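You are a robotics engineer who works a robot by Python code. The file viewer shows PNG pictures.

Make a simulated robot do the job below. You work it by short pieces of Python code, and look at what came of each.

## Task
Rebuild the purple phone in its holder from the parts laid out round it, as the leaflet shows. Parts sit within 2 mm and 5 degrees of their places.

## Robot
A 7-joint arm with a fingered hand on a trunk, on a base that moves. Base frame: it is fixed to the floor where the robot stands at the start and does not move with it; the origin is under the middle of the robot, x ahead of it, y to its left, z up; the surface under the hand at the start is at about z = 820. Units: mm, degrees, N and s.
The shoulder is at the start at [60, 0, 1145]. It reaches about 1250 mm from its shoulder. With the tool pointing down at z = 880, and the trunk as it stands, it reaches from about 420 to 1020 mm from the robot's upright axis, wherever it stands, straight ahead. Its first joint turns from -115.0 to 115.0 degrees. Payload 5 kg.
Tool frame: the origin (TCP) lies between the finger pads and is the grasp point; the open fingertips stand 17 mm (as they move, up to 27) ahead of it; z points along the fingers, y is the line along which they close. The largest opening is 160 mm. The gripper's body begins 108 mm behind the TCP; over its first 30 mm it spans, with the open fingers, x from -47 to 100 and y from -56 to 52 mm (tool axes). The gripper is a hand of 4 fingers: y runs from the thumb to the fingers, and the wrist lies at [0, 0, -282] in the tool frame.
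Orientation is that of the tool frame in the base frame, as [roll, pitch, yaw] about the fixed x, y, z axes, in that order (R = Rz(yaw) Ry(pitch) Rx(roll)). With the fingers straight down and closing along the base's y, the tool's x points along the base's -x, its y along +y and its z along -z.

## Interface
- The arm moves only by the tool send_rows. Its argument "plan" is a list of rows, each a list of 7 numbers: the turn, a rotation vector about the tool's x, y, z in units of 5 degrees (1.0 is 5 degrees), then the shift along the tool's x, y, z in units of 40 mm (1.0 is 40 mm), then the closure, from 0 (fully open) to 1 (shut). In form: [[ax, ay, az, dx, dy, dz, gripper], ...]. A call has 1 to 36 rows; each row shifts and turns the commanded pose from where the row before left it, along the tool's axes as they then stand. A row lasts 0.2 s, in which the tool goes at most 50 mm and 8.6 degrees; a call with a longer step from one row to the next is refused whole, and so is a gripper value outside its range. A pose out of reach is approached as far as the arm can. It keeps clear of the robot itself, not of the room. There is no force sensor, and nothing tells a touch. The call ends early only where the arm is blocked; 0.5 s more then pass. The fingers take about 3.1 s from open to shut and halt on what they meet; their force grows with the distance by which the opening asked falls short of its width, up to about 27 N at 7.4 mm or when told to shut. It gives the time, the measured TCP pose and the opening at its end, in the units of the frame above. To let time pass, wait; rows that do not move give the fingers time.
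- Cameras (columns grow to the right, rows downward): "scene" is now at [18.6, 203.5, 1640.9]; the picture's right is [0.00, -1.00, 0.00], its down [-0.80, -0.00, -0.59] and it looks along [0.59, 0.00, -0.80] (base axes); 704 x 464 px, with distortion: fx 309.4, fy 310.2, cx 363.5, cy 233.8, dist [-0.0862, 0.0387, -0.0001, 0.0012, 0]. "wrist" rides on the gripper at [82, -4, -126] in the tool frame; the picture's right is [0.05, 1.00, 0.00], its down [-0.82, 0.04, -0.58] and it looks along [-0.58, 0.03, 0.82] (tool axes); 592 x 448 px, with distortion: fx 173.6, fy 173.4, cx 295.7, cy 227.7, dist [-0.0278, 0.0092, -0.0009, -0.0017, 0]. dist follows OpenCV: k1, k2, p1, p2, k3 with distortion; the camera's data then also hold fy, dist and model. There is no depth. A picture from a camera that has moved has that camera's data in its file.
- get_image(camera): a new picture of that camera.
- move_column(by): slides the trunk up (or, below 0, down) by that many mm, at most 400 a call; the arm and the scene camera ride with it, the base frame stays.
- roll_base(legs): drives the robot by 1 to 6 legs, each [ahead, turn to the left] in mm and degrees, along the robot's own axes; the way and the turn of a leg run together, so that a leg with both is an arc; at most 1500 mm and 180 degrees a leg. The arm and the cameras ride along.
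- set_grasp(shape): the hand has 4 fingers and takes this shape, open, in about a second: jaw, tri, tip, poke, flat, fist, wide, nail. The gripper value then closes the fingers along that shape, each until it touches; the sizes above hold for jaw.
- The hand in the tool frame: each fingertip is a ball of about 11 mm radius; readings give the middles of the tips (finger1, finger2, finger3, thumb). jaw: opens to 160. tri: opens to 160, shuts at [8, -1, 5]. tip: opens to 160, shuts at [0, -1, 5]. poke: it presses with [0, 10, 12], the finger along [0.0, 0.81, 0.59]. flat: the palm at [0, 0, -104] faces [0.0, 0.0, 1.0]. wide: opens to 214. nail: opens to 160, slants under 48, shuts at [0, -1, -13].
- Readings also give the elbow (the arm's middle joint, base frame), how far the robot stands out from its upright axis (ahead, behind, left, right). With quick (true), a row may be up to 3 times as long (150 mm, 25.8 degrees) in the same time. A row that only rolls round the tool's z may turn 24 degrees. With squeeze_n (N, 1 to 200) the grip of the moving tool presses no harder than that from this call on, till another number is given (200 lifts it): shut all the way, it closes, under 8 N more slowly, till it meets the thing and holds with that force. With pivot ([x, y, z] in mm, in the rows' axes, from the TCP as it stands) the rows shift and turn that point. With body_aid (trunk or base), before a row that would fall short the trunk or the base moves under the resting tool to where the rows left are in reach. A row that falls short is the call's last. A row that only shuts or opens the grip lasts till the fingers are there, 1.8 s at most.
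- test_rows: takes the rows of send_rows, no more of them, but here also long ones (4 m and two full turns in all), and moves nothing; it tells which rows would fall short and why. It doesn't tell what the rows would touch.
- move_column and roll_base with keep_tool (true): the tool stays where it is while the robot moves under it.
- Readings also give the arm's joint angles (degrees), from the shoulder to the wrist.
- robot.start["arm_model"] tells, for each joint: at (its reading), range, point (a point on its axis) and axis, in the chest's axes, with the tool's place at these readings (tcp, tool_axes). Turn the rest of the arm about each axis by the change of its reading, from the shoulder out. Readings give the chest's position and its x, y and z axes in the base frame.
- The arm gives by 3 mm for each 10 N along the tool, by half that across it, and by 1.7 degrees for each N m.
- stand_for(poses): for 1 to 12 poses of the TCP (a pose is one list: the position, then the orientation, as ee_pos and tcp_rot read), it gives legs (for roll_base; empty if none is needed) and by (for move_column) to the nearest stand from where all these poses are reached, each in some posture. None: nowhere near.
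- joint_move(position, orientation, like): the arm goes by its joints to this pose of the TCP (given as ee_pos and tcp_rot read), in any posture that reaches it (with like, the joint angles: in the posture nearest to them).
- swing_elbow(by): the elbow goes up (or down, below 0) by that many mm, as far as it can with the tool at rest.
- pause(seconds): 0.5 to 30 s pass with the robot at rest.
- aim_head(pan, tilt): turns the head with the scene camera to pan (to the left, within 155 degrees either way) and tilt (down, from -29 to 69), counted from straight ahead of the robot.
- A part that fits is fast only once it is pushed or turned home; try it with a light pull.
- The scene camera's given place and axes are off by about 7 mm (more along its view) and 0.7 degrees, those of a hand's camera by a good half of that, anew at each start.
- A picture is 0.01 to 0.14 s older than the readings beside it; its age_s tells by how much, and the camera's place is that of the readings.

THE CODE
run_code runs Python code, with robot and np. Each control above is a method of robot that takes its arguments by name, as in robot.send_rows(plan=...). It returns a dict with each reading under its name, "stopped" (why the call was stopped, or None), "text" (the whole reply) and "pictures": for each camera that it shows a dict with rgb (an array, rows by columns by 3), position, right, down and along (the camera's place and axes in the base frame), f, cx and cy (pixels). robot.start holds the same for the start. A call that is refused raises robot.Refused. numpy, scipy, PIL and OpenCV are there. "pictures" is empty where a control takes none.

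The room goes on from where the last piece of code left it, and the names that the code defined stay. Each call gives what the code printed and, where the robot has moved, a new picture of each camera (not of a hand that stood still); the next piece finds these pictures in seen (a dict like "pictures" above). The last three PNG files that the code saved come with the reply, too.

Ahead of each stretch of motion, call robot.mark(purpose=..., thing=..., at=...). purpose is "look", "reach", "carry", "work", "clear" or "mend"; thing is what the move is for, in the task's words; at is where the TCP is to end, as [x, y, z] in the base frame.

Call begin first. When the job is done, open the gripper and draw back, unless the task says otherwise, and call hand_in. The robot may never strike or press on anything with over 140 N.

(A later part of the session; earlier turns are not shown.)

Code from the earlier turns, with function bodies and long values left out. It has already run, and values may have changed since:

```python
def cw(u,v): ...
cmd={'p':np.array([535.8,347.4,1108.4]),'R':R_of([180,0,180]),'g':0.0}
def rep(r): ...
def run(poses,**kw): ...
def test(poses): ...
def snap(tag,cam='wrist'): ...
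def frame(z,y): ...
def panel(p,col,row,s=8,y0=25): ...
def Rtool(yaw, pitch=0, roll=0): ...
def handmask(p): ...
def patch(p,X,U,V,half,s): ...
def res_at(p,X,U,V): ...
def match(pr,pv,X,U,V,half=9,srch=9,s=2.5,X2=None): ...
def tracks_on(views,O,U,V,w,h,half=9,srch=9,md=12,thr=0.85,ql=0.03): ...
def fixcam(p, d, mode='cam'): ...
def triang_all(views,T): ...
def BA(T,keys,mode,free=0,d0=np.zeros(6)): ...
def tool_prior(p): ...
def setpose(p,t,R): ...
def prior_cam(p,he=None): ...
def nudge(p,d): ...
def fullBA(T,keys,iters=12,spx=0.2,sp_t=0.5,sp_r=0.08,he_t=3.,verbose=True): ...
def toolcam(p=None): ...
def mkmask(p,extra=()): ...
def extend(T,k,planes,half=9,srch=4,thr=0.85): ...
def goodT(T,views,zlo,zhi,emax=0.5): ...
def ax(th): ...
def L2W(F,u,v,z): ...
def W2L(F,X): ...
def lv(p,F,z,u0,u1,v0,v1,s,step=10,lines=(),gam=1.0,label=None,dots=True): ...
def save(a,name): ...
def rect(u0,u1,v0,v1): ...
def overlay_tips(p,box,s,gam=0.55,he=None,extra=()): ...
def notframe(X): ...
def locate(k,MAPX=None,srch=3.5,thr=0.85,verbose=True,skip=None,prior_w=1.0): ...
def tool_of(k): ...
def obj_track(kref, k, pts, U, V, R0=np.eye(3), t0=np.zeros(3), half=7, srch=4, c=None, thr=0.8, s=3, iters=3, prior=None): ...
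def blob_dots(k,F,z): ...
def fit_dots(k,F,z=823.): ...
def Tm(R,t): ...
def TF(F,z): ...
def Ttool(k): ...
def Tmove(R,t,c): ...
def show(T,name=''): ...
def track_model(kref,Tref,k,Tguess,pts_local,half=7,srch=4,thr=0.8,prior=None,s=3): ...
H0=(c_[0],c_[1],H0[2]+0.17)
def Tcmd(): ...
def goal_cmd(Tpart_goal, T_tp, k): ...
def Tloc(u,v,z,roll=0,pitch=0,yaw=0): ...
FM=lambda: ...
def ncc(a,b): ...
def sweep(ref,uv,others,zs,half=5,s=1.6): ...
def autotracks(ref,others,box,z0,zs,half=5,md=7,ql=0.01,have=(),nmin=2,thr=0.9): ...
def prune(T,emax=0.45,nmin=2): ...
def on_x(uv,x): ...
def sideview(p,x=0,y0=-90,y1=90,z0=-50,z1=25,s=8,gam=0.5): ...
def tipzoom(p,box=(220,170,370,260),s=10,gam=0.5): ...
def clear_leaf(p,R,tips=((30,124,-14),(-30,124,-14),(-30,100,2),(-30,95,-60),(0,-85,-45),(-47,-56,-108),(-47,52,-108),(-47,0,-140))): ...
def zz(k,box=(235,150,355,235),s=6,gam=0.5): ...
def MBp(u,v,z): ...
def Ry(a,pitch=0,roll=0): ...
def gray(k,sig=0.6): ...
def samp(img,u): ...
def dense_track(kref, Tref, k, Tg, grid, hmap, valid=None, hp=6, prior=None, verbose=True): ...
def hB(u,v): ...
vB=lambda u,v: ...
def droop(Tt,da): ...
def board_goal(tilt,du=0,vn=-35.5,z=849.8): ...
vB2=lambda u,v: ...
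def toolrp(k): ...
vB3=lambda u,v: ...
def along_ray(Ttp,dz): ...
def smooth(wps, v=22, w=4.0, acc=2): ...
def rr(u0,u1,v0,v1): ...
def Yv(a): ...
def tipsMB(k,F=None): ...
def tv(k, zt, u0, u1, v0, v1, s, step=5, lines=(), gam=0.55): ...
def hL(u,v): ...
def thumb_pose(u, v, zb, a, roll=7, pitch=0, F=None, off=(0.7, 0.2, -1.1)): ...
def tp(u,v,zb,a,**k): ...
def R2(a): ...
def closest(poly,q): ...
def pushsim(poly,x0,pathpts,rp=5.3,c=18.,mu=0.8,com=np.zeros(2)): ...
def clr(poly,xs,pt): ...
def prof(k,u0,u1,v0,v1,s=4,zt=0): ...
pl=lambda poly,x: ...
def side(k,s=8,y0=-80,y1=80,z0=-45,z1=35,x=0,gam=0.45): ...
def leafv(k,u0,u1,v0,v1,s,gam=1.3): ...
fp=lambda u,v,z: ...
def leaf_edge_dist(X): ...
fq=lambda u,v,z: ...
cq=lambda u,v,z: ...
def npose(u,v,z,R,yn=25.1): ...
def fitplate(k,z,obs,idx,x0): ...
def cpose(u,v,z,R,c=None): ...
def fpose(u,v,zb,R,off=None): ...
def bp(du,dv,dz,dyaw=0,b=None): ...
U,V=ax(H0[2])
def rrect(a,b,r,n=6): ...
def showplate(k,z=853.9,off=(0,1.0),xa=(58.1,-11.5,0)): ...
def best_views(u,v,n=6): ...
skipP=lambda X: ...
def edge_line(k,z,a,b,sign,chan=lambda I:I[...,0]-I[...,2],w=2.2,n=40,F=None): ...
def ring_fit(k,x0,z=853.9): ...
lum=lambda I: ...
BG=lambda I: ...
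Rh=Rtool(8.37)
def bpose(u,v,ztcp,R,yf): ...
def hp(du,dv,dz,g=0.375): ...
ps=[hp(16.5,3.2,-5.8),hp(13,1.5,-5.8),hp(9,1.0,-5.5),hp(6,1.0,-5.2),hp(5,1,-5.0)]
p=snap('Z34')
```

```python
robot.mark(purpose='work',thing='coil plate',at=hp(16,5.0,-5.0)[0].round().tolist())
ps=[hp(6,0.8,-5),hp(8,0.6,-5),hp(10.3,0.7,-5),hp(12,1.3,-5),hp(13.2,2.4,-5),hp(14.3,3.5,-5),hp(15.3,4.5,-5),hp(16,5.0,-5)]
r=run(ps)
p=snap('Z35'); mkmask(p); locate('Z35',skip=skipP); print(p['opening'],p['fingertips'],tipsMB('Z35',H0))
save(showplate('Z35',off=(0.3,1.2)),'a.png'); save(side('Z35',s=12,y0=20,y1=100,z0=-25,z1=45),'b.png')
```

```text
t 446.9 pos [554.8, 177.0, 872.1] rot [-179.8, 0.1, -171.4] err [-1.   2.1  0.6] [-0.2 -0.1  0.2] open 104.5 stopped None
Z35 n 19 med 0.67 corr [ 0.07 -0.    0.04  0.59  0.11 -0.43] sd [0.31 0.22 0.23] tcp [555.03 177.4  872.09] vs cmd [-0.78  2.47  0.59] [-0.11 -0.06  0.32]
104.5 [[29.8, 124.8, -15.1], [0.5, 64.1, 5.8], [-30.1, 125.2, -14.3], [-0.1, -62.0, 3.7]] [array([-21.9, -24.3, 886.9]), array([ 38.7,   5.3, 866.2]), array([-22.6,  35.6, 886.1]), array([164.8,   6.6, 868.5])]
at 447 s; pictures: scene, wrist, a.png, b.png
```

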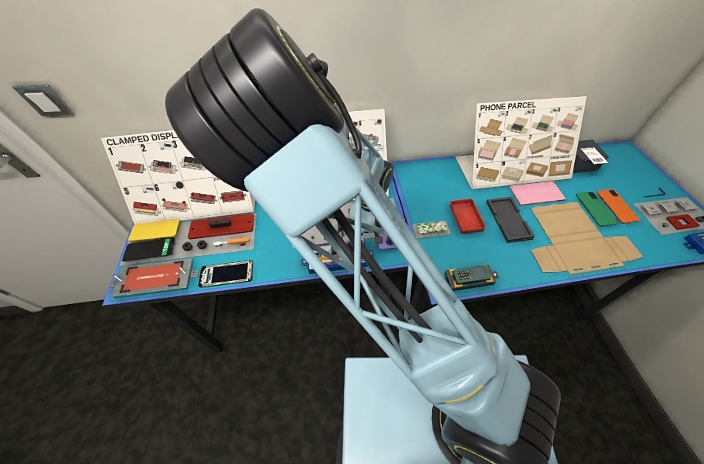

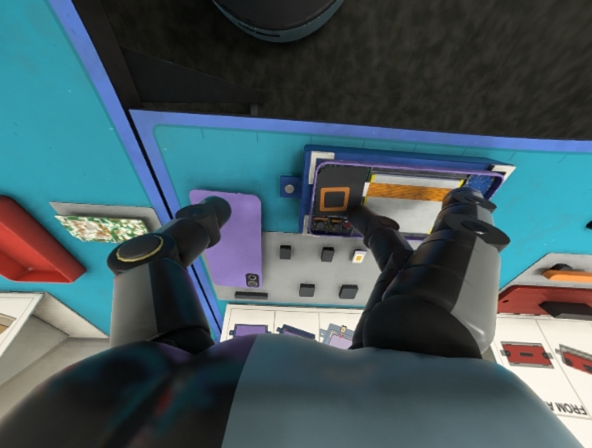

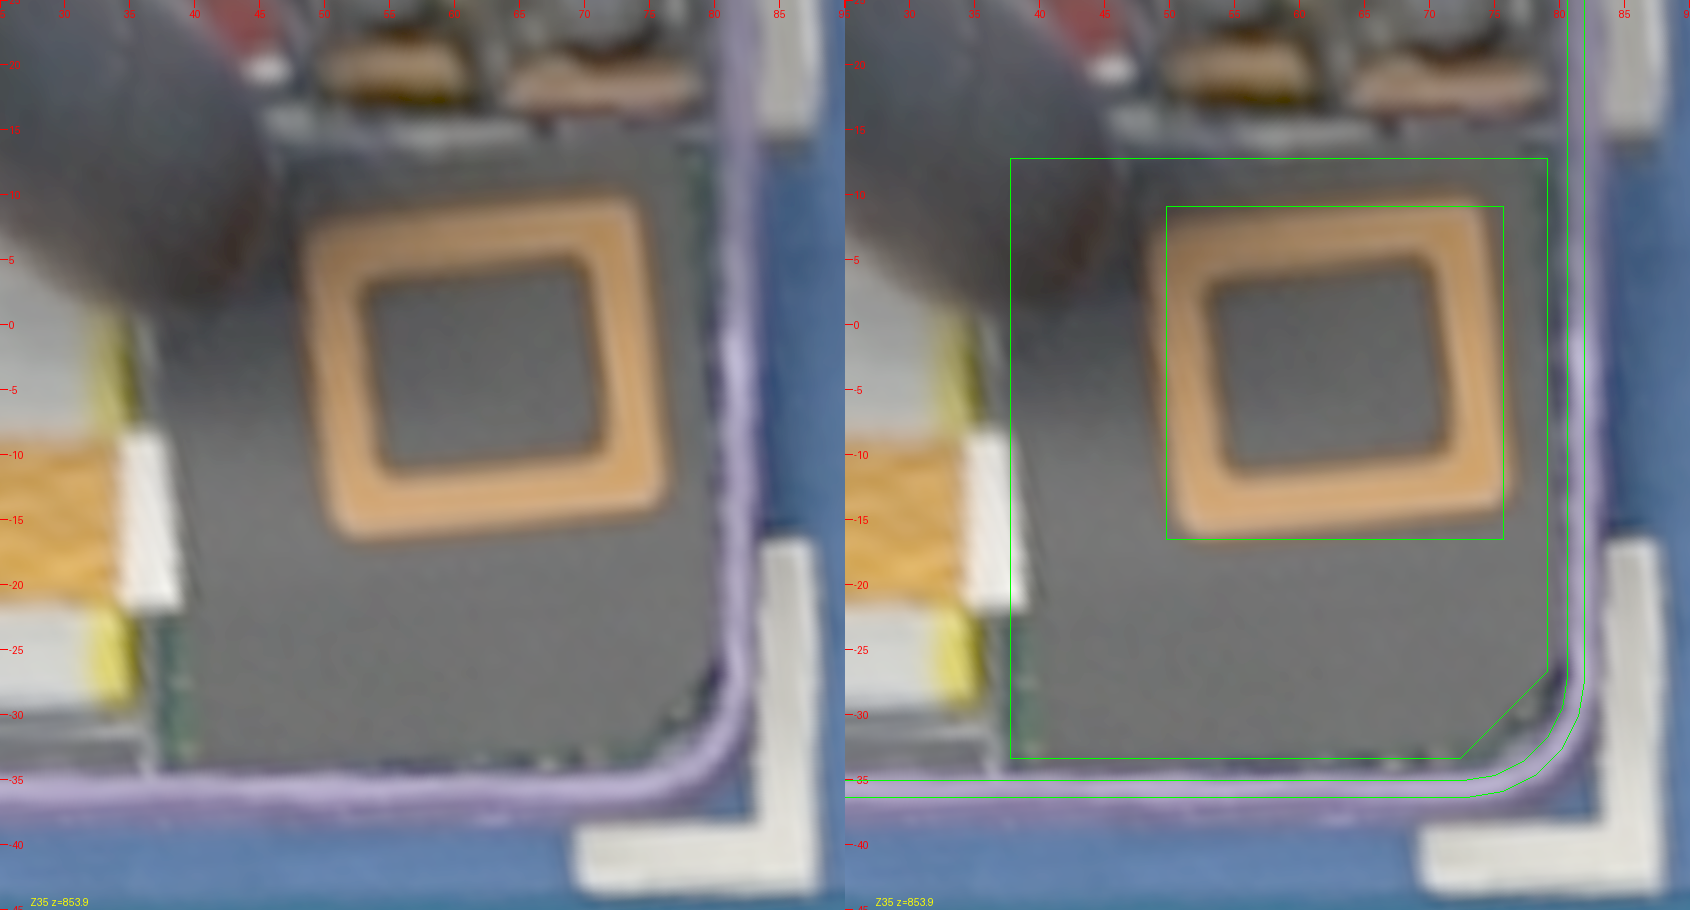

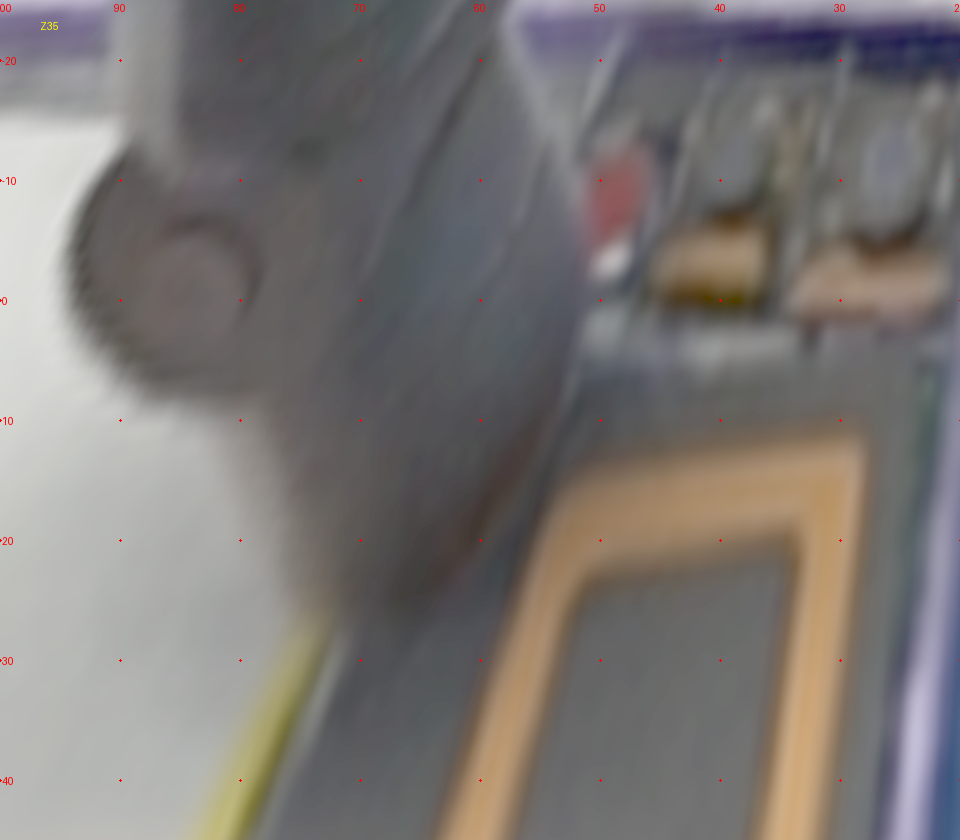

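```python
robot.mark(purpose='mend',thing='coil plate',at=hp(16,5.0,-2.5)[0].round().tolist())
for i,dz in enumerate((-4.5,-4.0,-3.5,-3.0,-2.5)):
    r=run([hp(16,5,dz),hp(16,5,dz)],squeeze_n=3)
    k='Z36%d'%i; p=snap(k); mkmask(p); locate(k,skip=skipP,verbose=False); f=tipsMB(k,H0)[1]; print(dz,p['fingertips'][1],f)
    if f[0]>39.6: break
save(showplate(k,off=(0.3,1.2)),'a.png'); save(side(k,s=12,y0=20,y1=100,z0=-25,z1=45),'b.png')
```

```text
t 447.8 pos [553.2, 177.9, 871.7] rot [-179.9, 0.1, -171.4] err [-2.6  3.  -0.3] [-0.1 -0.1  0.2] open 104.0 stopped None
-4.5 [0.1, 62.9, 6.0] [ 39.1   5.8 865.8]
t 448.7 pos [554.3, 178.7, 872.6] rot [-180.0, 0.0, -171.3] err [-1.5  3.8  0.1] [-0.  -0.   0.3] open 102.1 stopped None
-4.0 [-0.5, 62.2, 5.9] [ 38.8   6.5 867.6]
t 449.4 pos [554.2, 178.9, 872.7] rot [-180.0, 0.0, -171.3] err [-1.6  4.  -0.3] [-0.  -0.   0.3] open 102.1 stopped None
-3.5 [-0.5, 62.2, 5.9] [ 38.7   6.5 867.7]
t 450.0 pos [554.8, 178.6, 875.2] rot [179.9, 0.0, -171.3] err [-1.   3.7  1.7] [0.1 0.  0.3] open 100.7 stopped None
-3.0 [-0.1, 61.4, 5.6] [ 39.1   6.3 869.1]
t 450.4 pos [554.9, 178.7, 875.1] rot [179.9, 0.0, -171.3] err [-0.9  3.8  1.1] [0.1 0.  0.3] open 100.6 stopped None
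-2.5 [-0.1, 61.4, 5.6] [ 38.9   6.3 868.9]
at 450 s; pictures: scene, wrist, a.png, b.png
```

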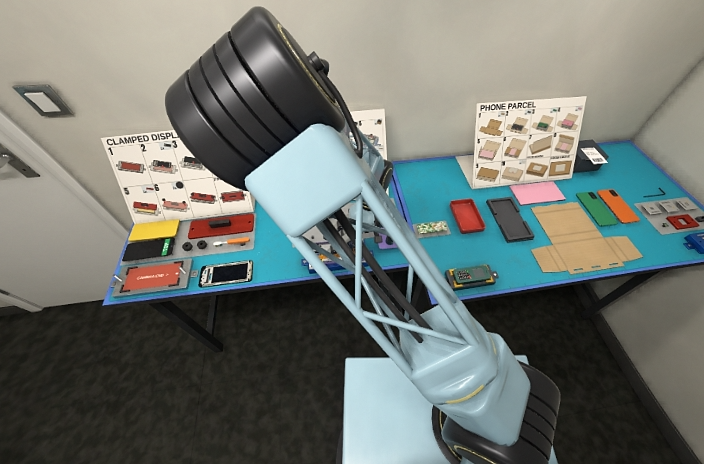

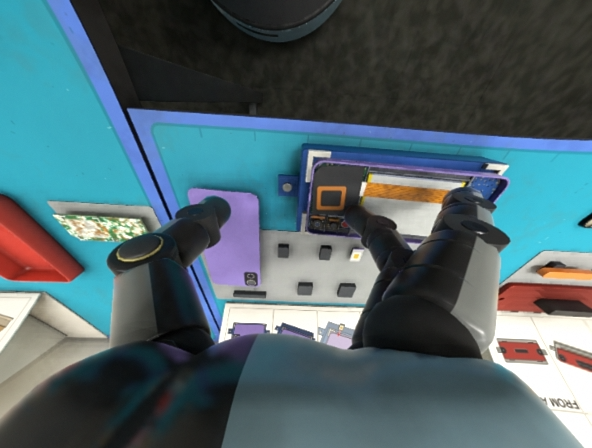

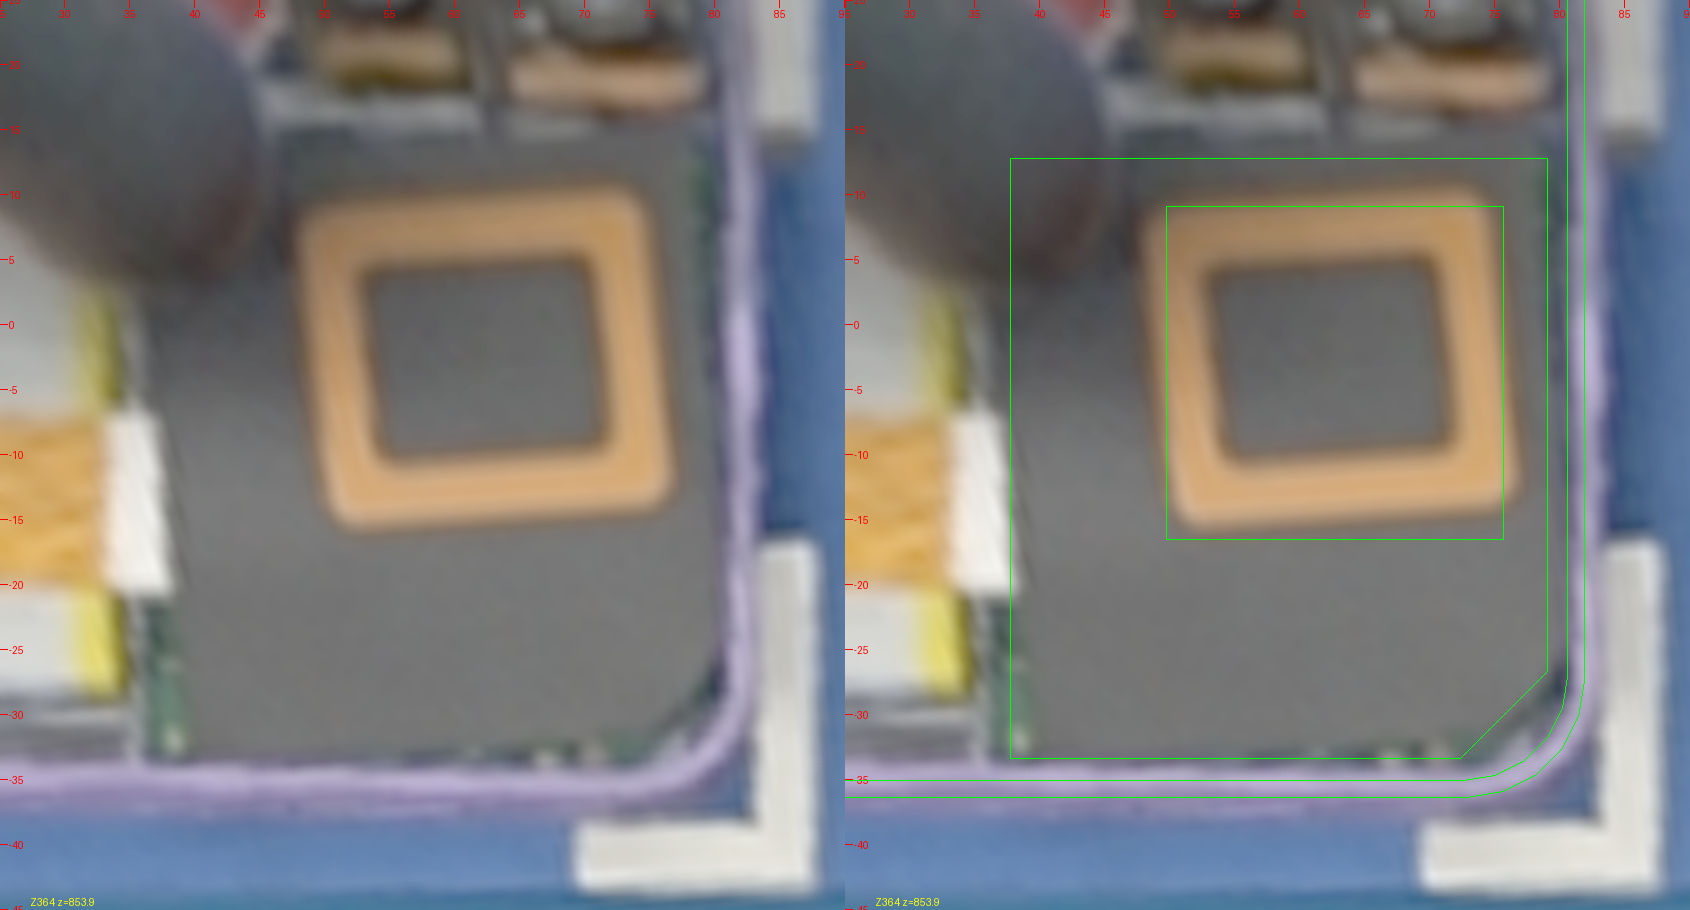

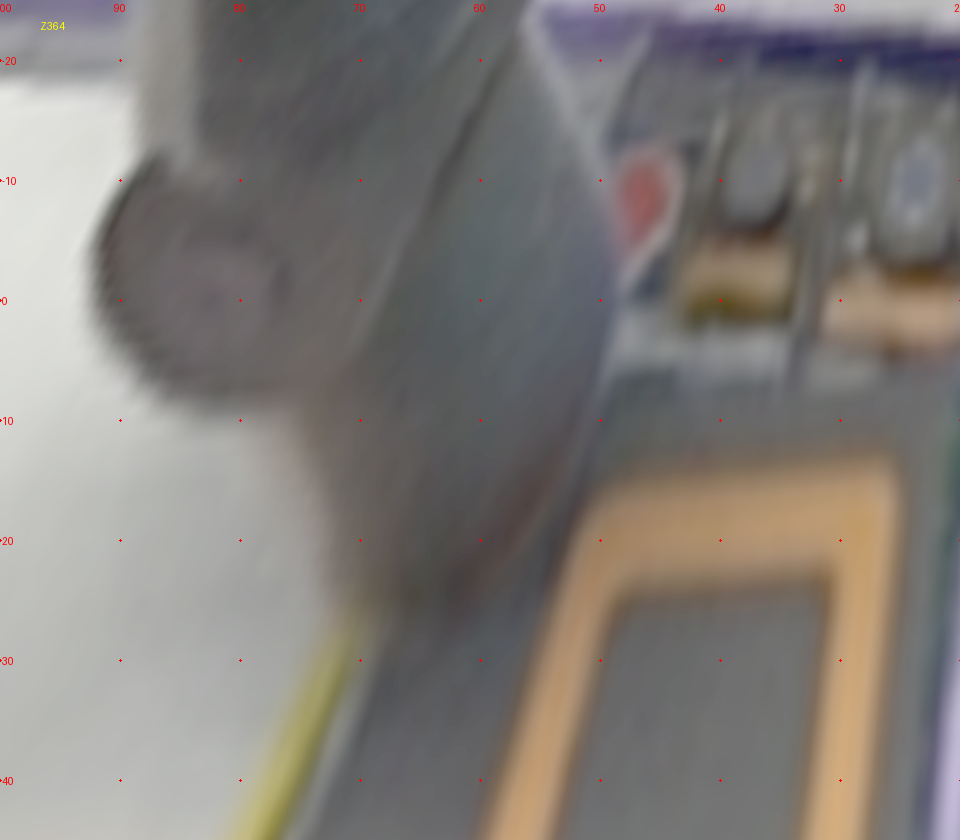

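```python
robot.mark(purpose='mend',thing='phone',at=hp(6,4,-5.2)[0].round().tolist())
ps=[hp(16,4.8,-3.3),hp(16,4.6,-4.2),hp(15.8,4.4,-5.0),hp(15,4.2,-5.4),hp(13,4,-5.4),hp(10,4,-5.3),hp(7.5,4,-5.2),hp(6,4,-5.2),hp(6,4,-5.2)]
r=run(ps,squeeze_n=3)
k='Z37'; p=snap(k); mkmask(p); locate(k,skip=skipP); print(p['fingertips'],tipsMB(k,H0))
save(showplate(k,off=(0.3,1.2)),'a.png'); save(lv(k,H0,852.6,-95,95,-48,48,8,gam=0.6,dots=False),'b.png')
```

```text
t 452.7 pos [552.4, 186.2, 871.6] rot [180.0, 0.2, -171.6] err [-1.   1.5  0.3] [ 0.  -0.2  0. ] open 92.4 stopped None
Z37 n 20 med 0.42 corr [ 0.02 -0.05  0.01  0.35  0.34 -0.52] sd [0.28 0.28 0.23] tcp [553.25 187.42 871.54] vs cmd [-0.12  2.74  0.24] [ 0.06 -0.25  0.11]
[[29.8, 124.8, -15.1], [0.2, 55.5, 6.2], [-30.1, 125.2, -14.3], [-0.3, -63.6, 4.2]] [array([-32.1, -24.2, 886.6]), array([ 37.1,   5.6, 865.4]), array([-32.6,  35.7, 886. ]), array([156.2,   6.3, 867.3])]
at 453 s; pictures: scene, wrist, a.png, b.png
```

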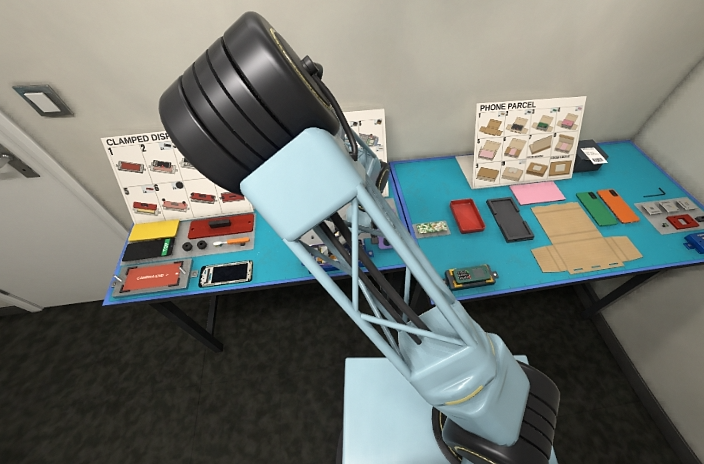

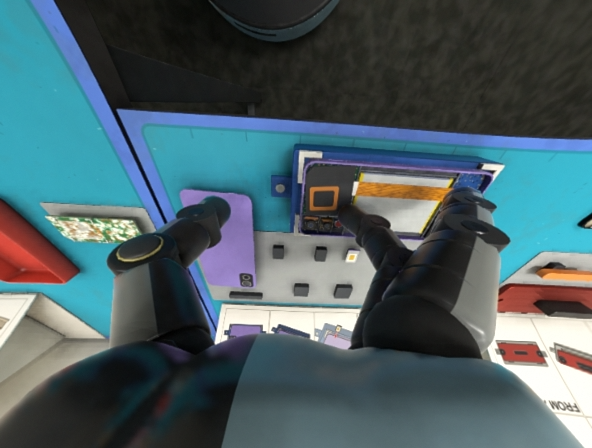

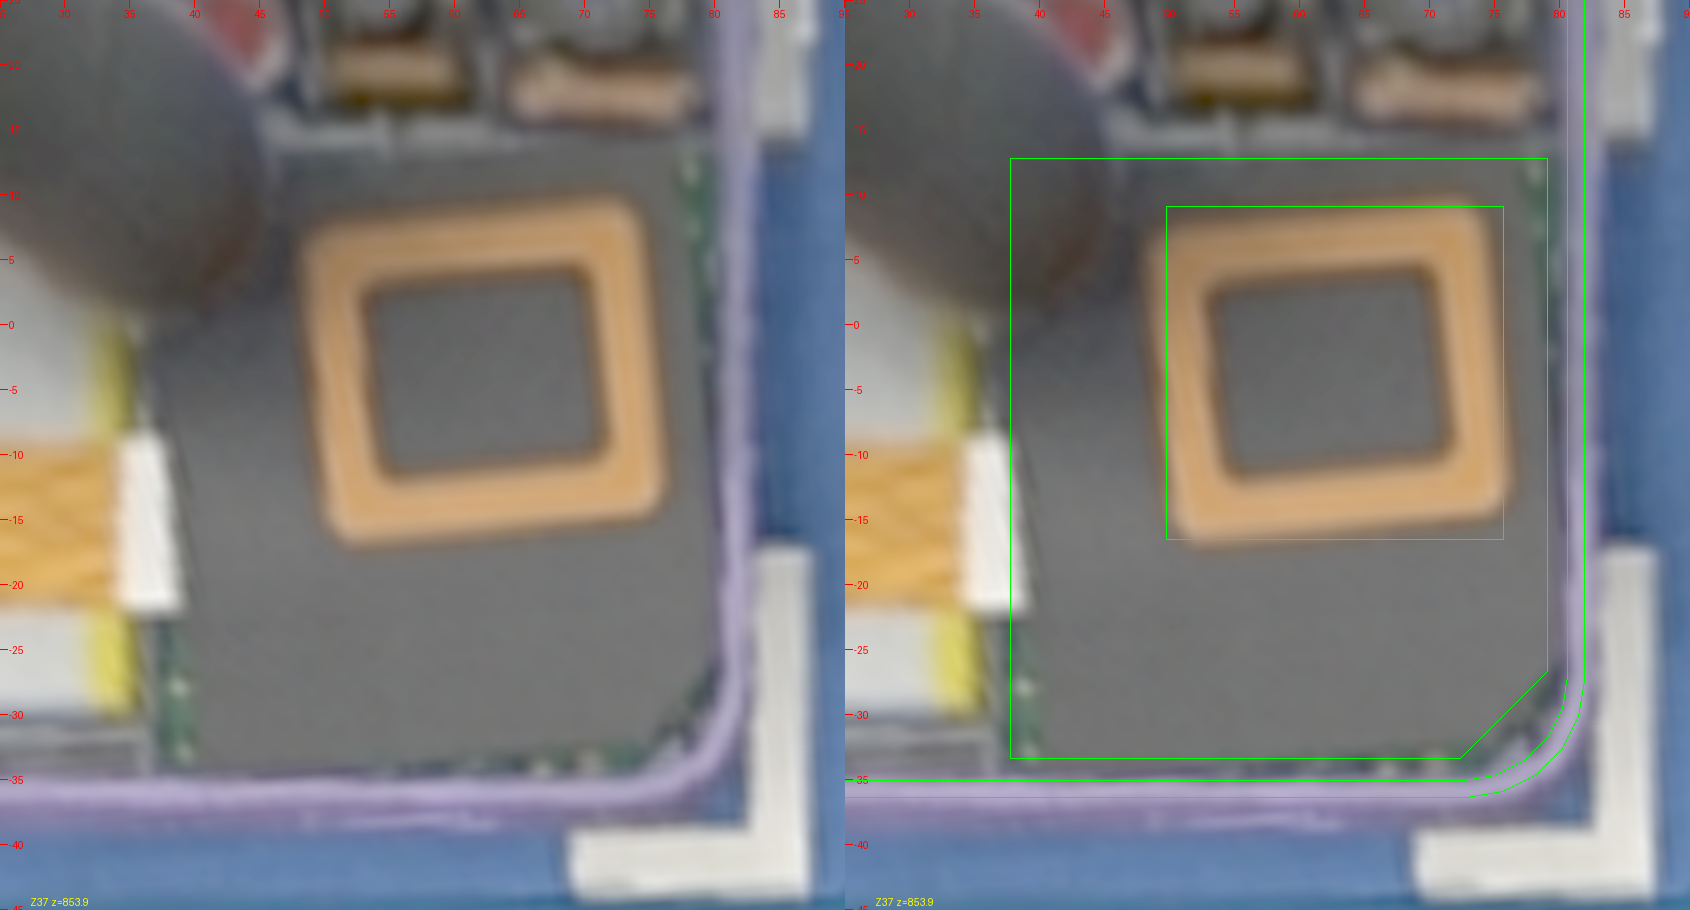

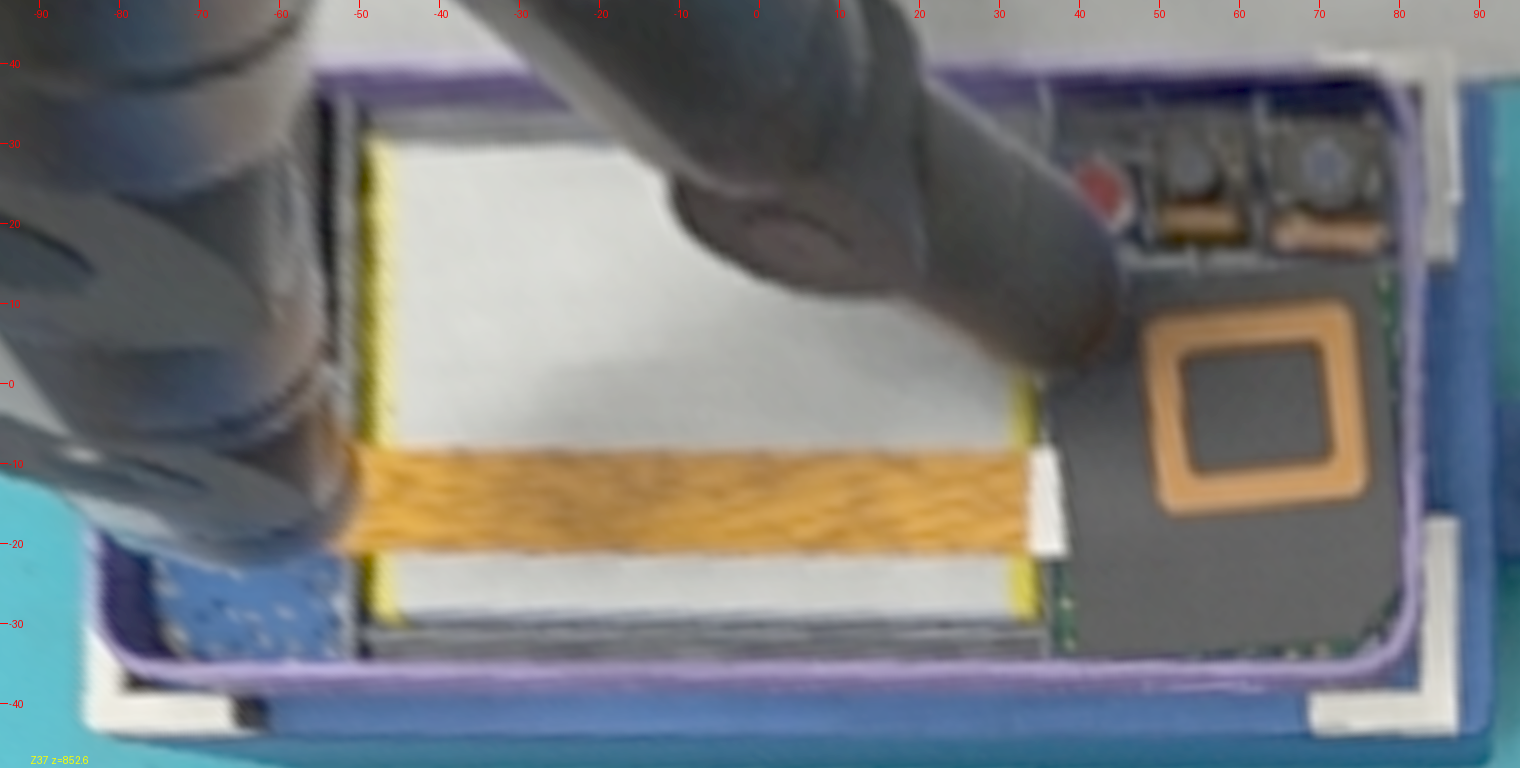

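```python
p0=cmd['p'].copy()
pF=fpose(63,-9,859,Rh)
robot.mark(purpose='mend',thing='coil plate',at=pF.round().tolist())
ps=smooth([(p0-U*2+[0,0,3],Rh,0.33),(p0+U*2+[0,0,8],Rh,0.25),((p0+pF)/2+[0,0,7],Rh,0.1),(pF+[0,0,2],Rh,0.0),(pF,Rh,0.0)],v=8)
print(len(ps))
r=run(ps+[(pF,Rh,0.0)]*2,squeeze_n=30)
k='Z38'; p=snap(k); mkmask(p); locate(k,skip=skipP); print(p['fingertips'],tipsMB(k,H0))
save(showplate(k,off=(0.8,1.2)),'a.png')
```

```text
12
t 456.2 pos [547.7, 123.6, 876.8] rot [-179.9, 0.2, -171.7] err [ 0.1 -1.1  1.6] [-0.1 -0.2 -0.1] open 160.0 stopped None
Z38 n 16 med 0.61 corr [-0.03 -0.01  0.11  0.79  1.14 -0.25] sd [0.34 0.25 0.23] tcp [548.06 125.46 876.54] vs cmd [0.42 0.76 1.34] [-0.04 -0.21  0.06]
[[29.8, 124.8, -15.1], [-0.7, 91.7, 5.3], [-30.1, 125.2, -14.3], [-0.2, -92.5, 3.7]] [array([ 28.4, -38.2, 891.4]), array([ 61.4,  -7.6, 871.1]), array([ 27.9,  21.7, 890.8]), array([245.6,  -8. , 873. ])]
at 456 s; pictures: scene, wrist, a.png
```

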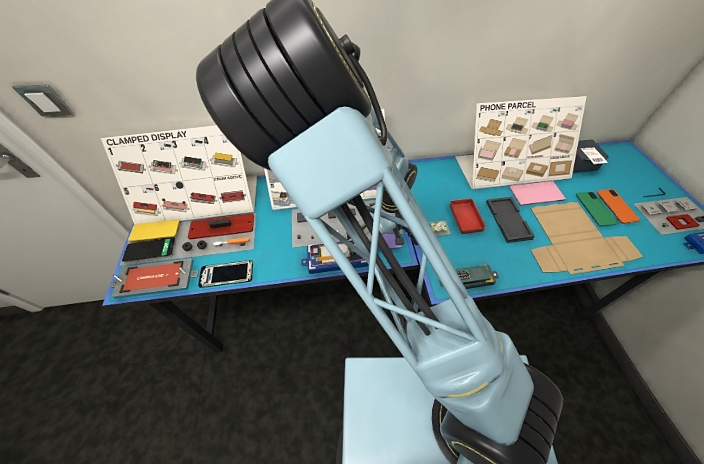

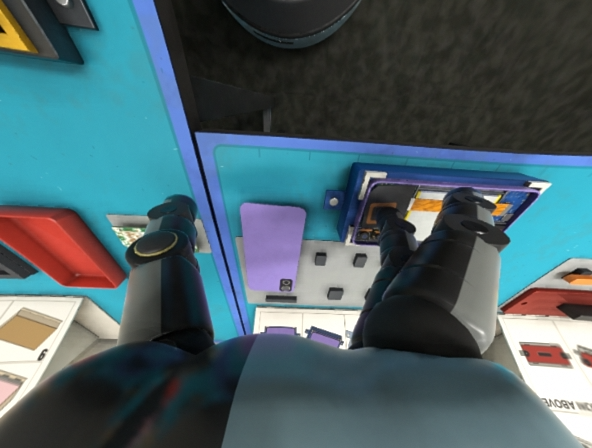

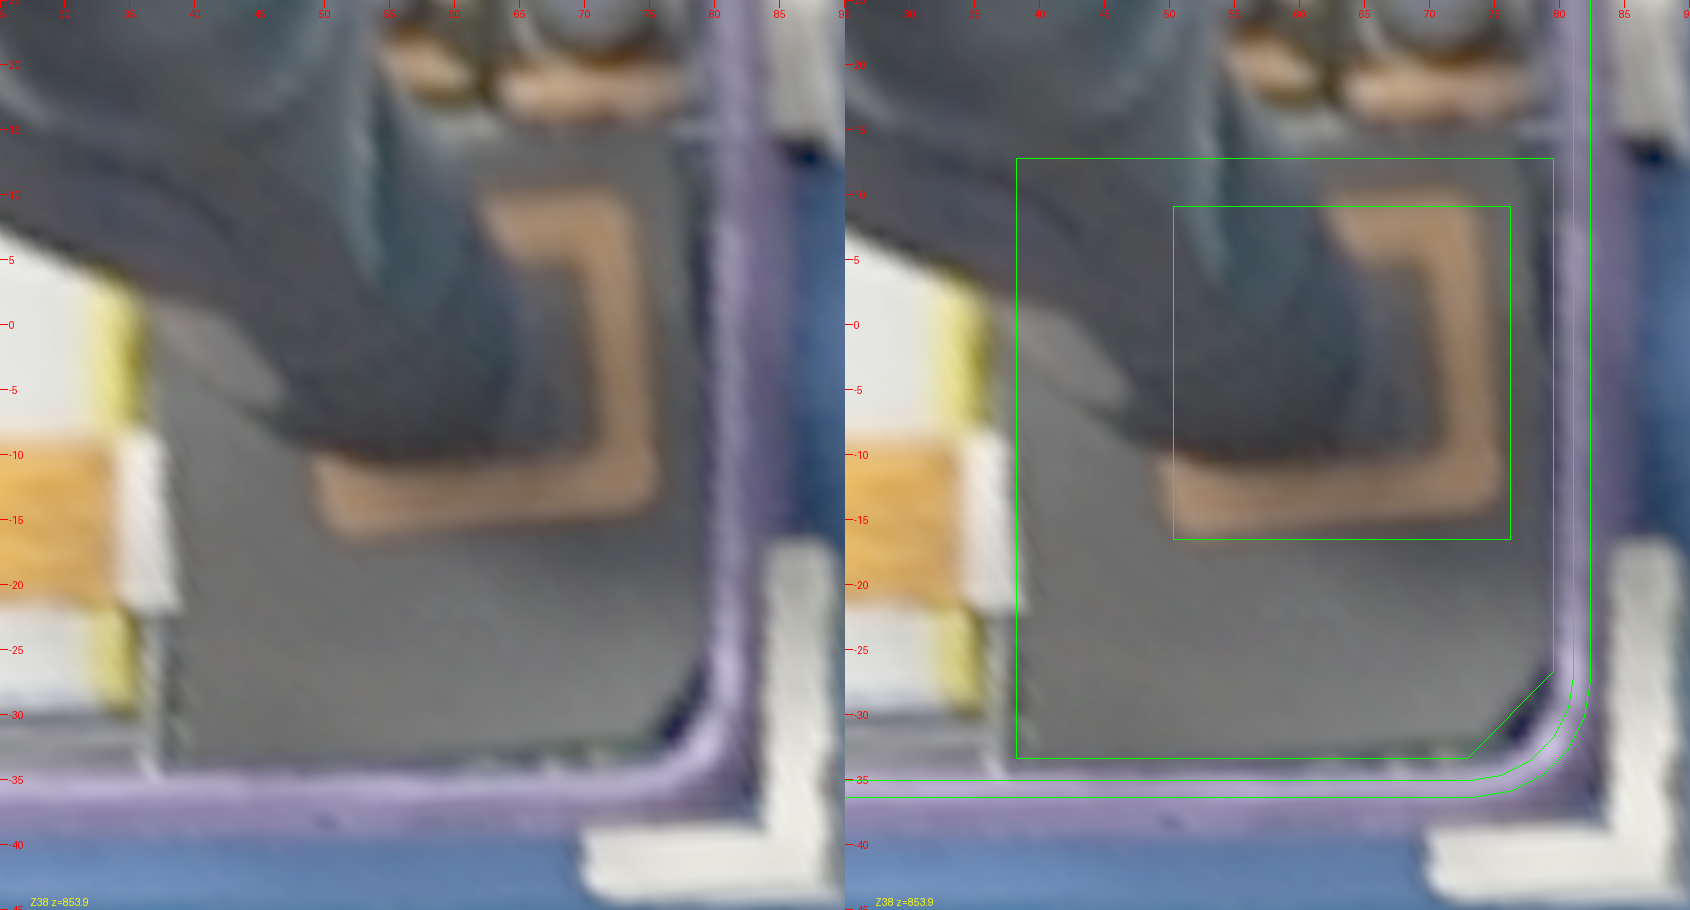

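```python
pA=cmd['p'].copy()
def hp(du,dv,dz,g=0.0): return (pA+U*du+V*dv+np.array([0,0,dz]),Rh,g)
robot.mark(purpose='mend',thing='coil plate',at=hp(-6.5,0.3,-8.4)[0].round().tolist())
ps=[hp(1,0,-3),hp(1.5,0,-6),hp(1.5,0,-8),hp(1.2,0,-8.4)]+[hp(1.2-7.7*s,0.3*s,-8.4) for s in (0.15,0.35,0.55,0.75,0.92,1)]
r=run(ps)
k='Z39'; p=snap(k); mkmask(p); locate(k,skip=skipP); print(p['fingertips'],tipsMB(k,H0))
save(showplate(k,off=(0.8,1.2)),'a.png')
```

```text
t 458.6 pos [547.0, 131.1, 870.0] rot [179.5, 0.2, -171.7] err [ 0.  -0.1  3.2] [ 0.5 -0.1 -0.1] open 158.8 stopped None
Z39 n 12 med 0.37 corr [ 0.03  0.01  0.07  0.32  0.3  -0.24] sd [0.33 0.26 0.26] tcp [547.71 131.65 869.9 ] vs cmd [0.72 0.47 3.1 ] [ 0.52 -0.15  0.02]
[[29.8, 124.8, -15.1], [-0.2, 89.5, 6.3], [-30.1, 125.2, -14.3], [-0.2, -92.5, 3.7]] [array([ 22.3, -37.6, 886. ]), array([ 57.4,  -7.5, 864.4]), array([ 21.9,  22.3, 885.4]), array([239.4,  -7.5, 865.4])]
at 459 s; pictures: scene, wrist, a.png
```

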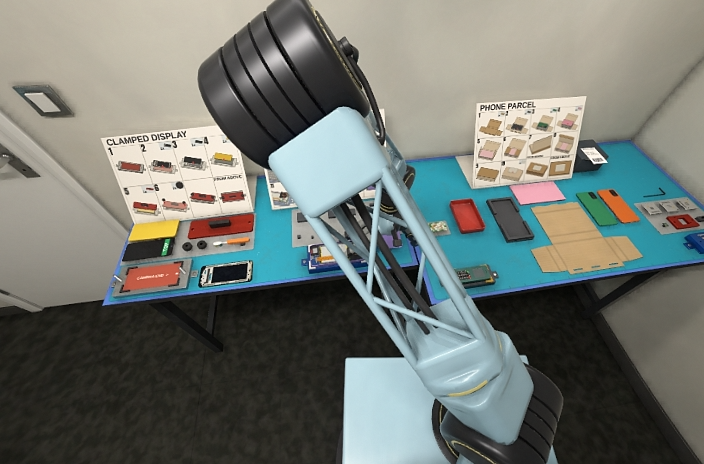

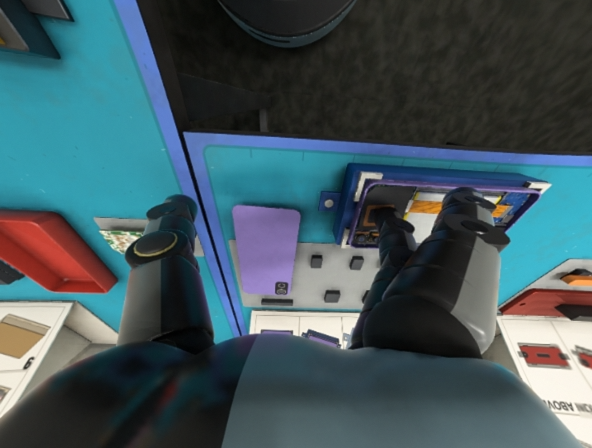

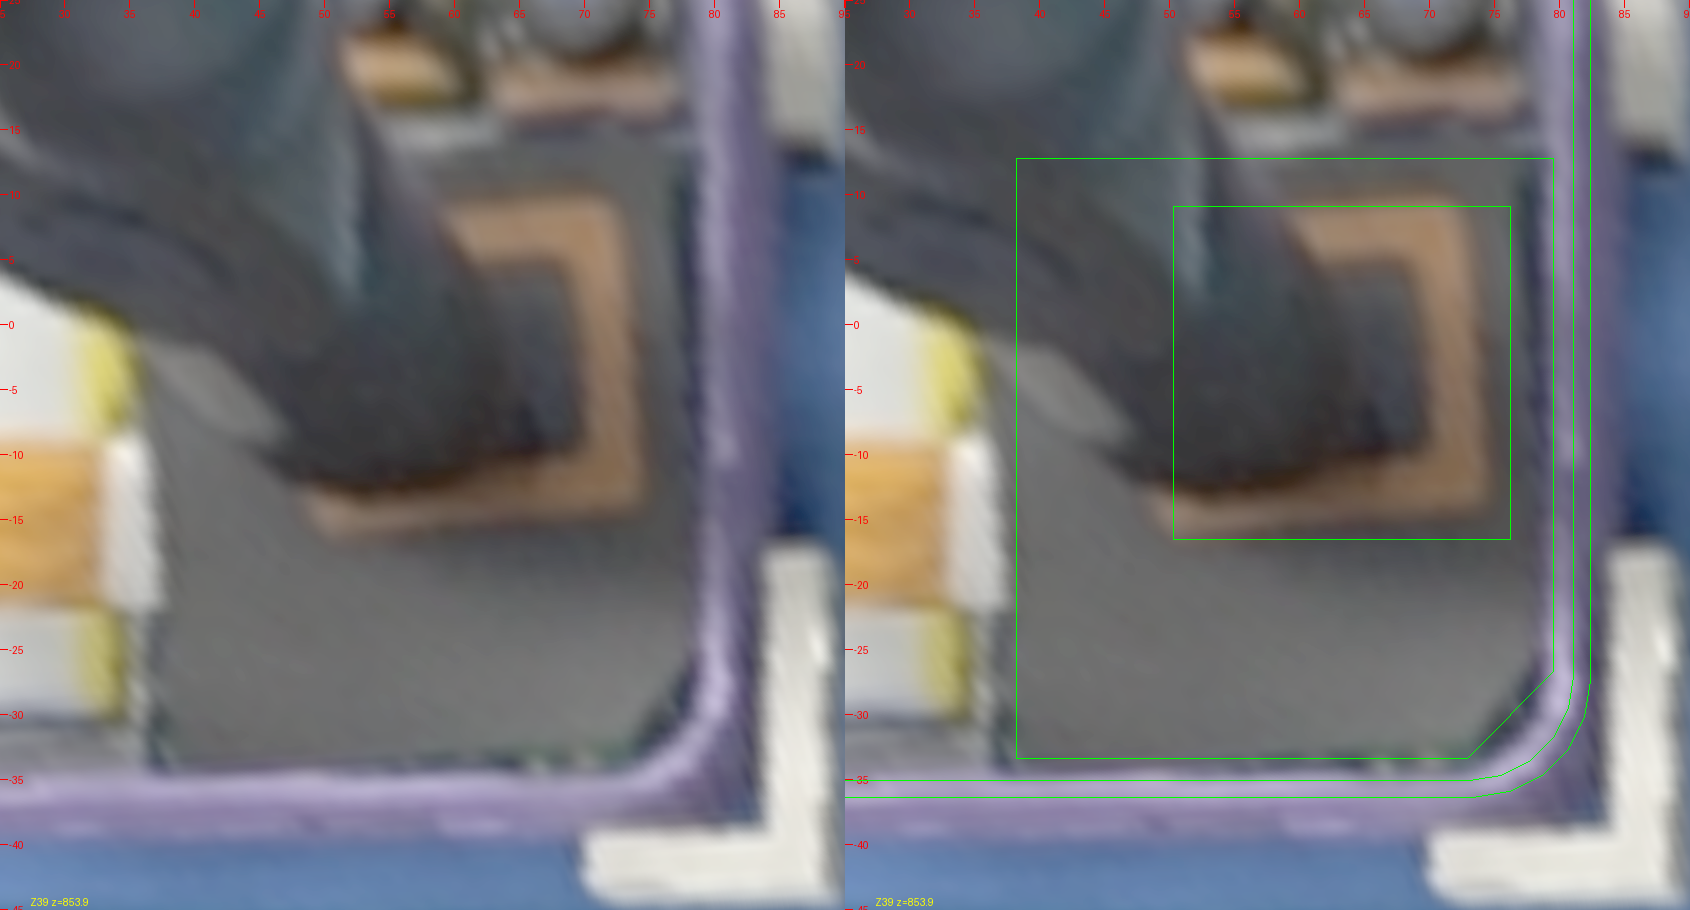

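```python
p0=cmd['p'].copy()
pE=bpose(24,-9.0,874.0,Rh,60)
robot.mark(purpose='mend',thing='coil plate',at=pE.round().tolist())
ps=[(p0+U*0.7+[0,0,4],Rh,0.0)]+smooth([(p0+[0,0,10],Rh,0.03),(p0*0.5+pE*0.5+[0,0,8],Rh,0.2),(pE+[0,0,2.5],Rh,0.35),(pE+[0,0,1.5],Rh,0.375)],v=7)[1:]+[(pE+[0,0,1],Rh,0.375),(pE+[0,0,0.5],Rh,0.375),(pE,Rh,0.375)]
print(len(ps),[round(float(q[0][2]),1) for q in ps])
r=run(ps)
k='Z40'; p=snap(k); mkmask(p); locate(k,skip=skipP); print(p['fingertips'],tipsMB(k,H0))
save(lv(k,H0,853.4,5,90,-45,25,13,step=5,gam=0.5),'a.png'); save(side(k,s=12,y0=20,y1=100,z0=-25,z1=45),'b.png')
```

```text
16 [870.8, 875.1, 877.2, 877.8, 878.1, 878.3, 878.4, 878.3, 878.1, 877.6, 877.0, 876.4, 875.5, 875.0, 874.5, 874.0]
t 463.0 pos [537.1, 192.7, 875.1] rot [-179.8, 0.2, -171.6] err [-0.5  0.2  1.1] [-0.2 -0.2  0. ] open 99.5 stopped None
Z40 n 24 med 0.36 corr [ 0.1  -0.05 -0.    0.7   0.5  -1.35] sd [0.3  0.26 0.3 ] tcp [537.57 193.43 874.95] vs cmd [0.01 0.96 0.95] [-0.   -0.29  0.04]
[[30.7, 121.8, -13.1], [-0.4, 60.2, 6.1], [-30.1, 125.2, -14.3], [-0.7, -62.7, 3.1]] [array([-37.4, -39.6, 887.8]), array([ 24.2,  -8.4, 868.8]), array([-40.9,  21.2, 889.3]), array([147.1,  -8. , 871.9])]
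at 463 s; pictures: scene, wrist, a.png, b.png
```

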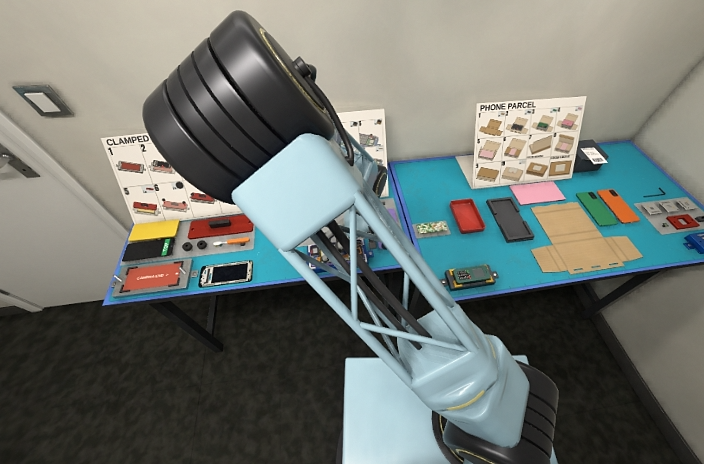

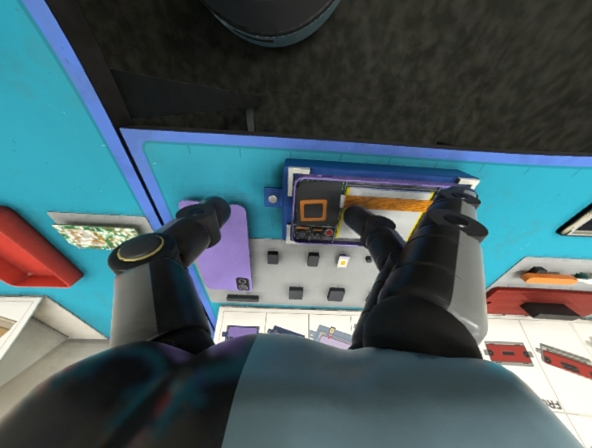

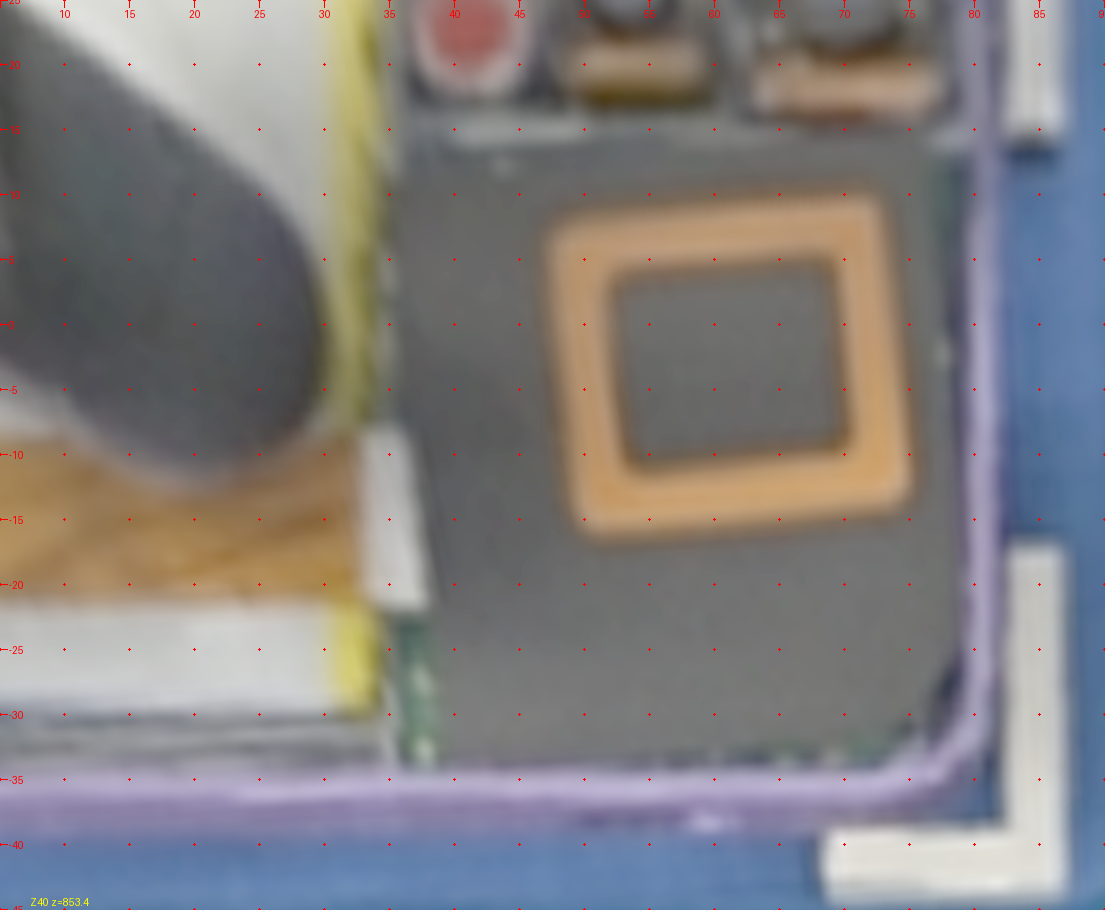

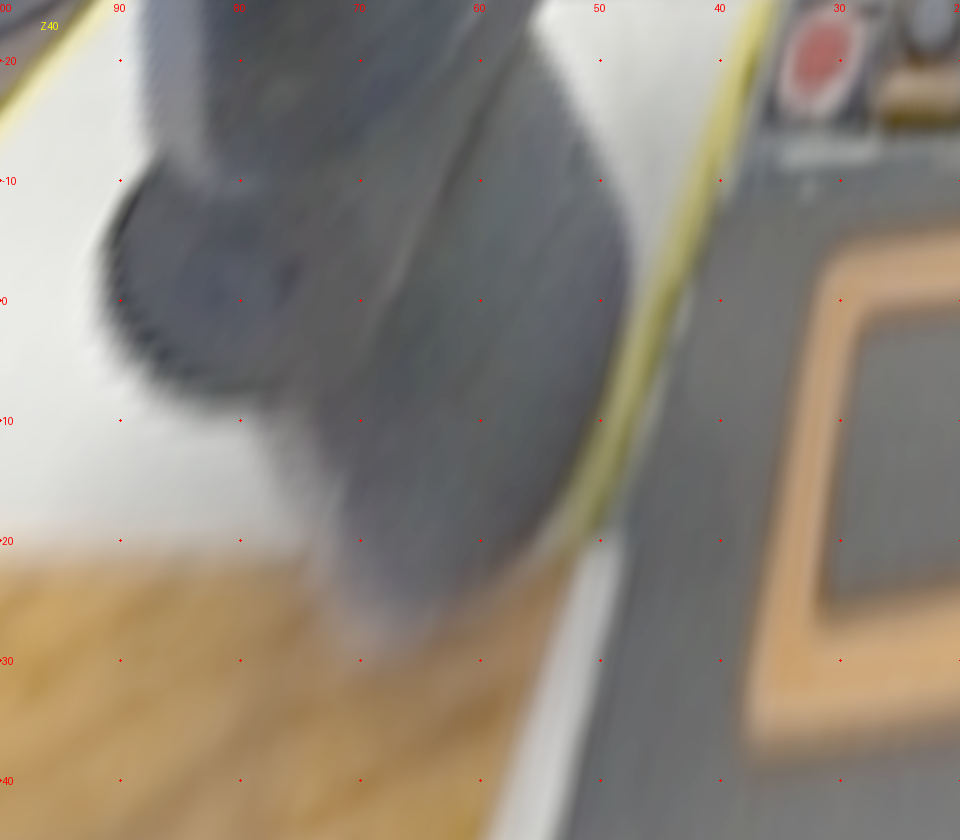

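```python
pA=cmd['p'].copy()
def hp(du,dv,dz,g=0.375): return (pA+U*du+V*dv+np.array([0,0,dz]),Rh,g)
robot.mark(purpose='work',thing='coil plate',at=hp(20,2.5,-2.6)[0].round().tolist())
ps=[hp(1.5,0,-1.0),hp(4,0,-2.1),hp(7,0,-2.6),hp(10,0,-2.6),hp(13,0,-2.6),hp(15.5,0.3,-2.6),hp(17.5,1,-2.6),hp(19,1.8,-2.6),hp(20,2.5,-2.6)]
r=run(ps,squeeze_n=15)
k='Z41'; p=snap(k); mkmask(p); locate(k,skip=skipP); print(p['fingertips'],tipsMB(k,H0))
save(lv(k,H0,853.4,5,90,-45,25,13,step=5,gam=0.5),'a.png'); save(side(k,s=12,y0=20,y1=100,z0=-25,z1=45),'b.png')
```

```text
t 465.3 pos [541.5, 174.4, 873.1] rot [-179.9, 0.2, -171.5] err [-1.5  1.4  1.7] [-0.1 -0.2  0.1] open 105.3 stopped None
Z41 n 19 med 0.6 corr [ 0.05  0.06  0.03  0.84  0.44 -0.58] sd [0.36 0.25 0.27] tcp [541.96 175.19 873.06] vs cmd [-0.99  2.15  1.66] [ 0.07 -0.12  0.12]
[[30.7, 121.8, -13.1], [-0.2, 64.3, 6.3], [-30.1, 125.2, -14.3], [-0.7, -62.7, 3.1]] [array([-18.7, -38. , 886.2]), array([ 38.8,  -7. , 866.8]), array([-22.2,  22.7, 887.5]), array([165.8,  -6.2, 869.9])]
at 465 s; pictures: scene, wrist, a.png, b.png
```

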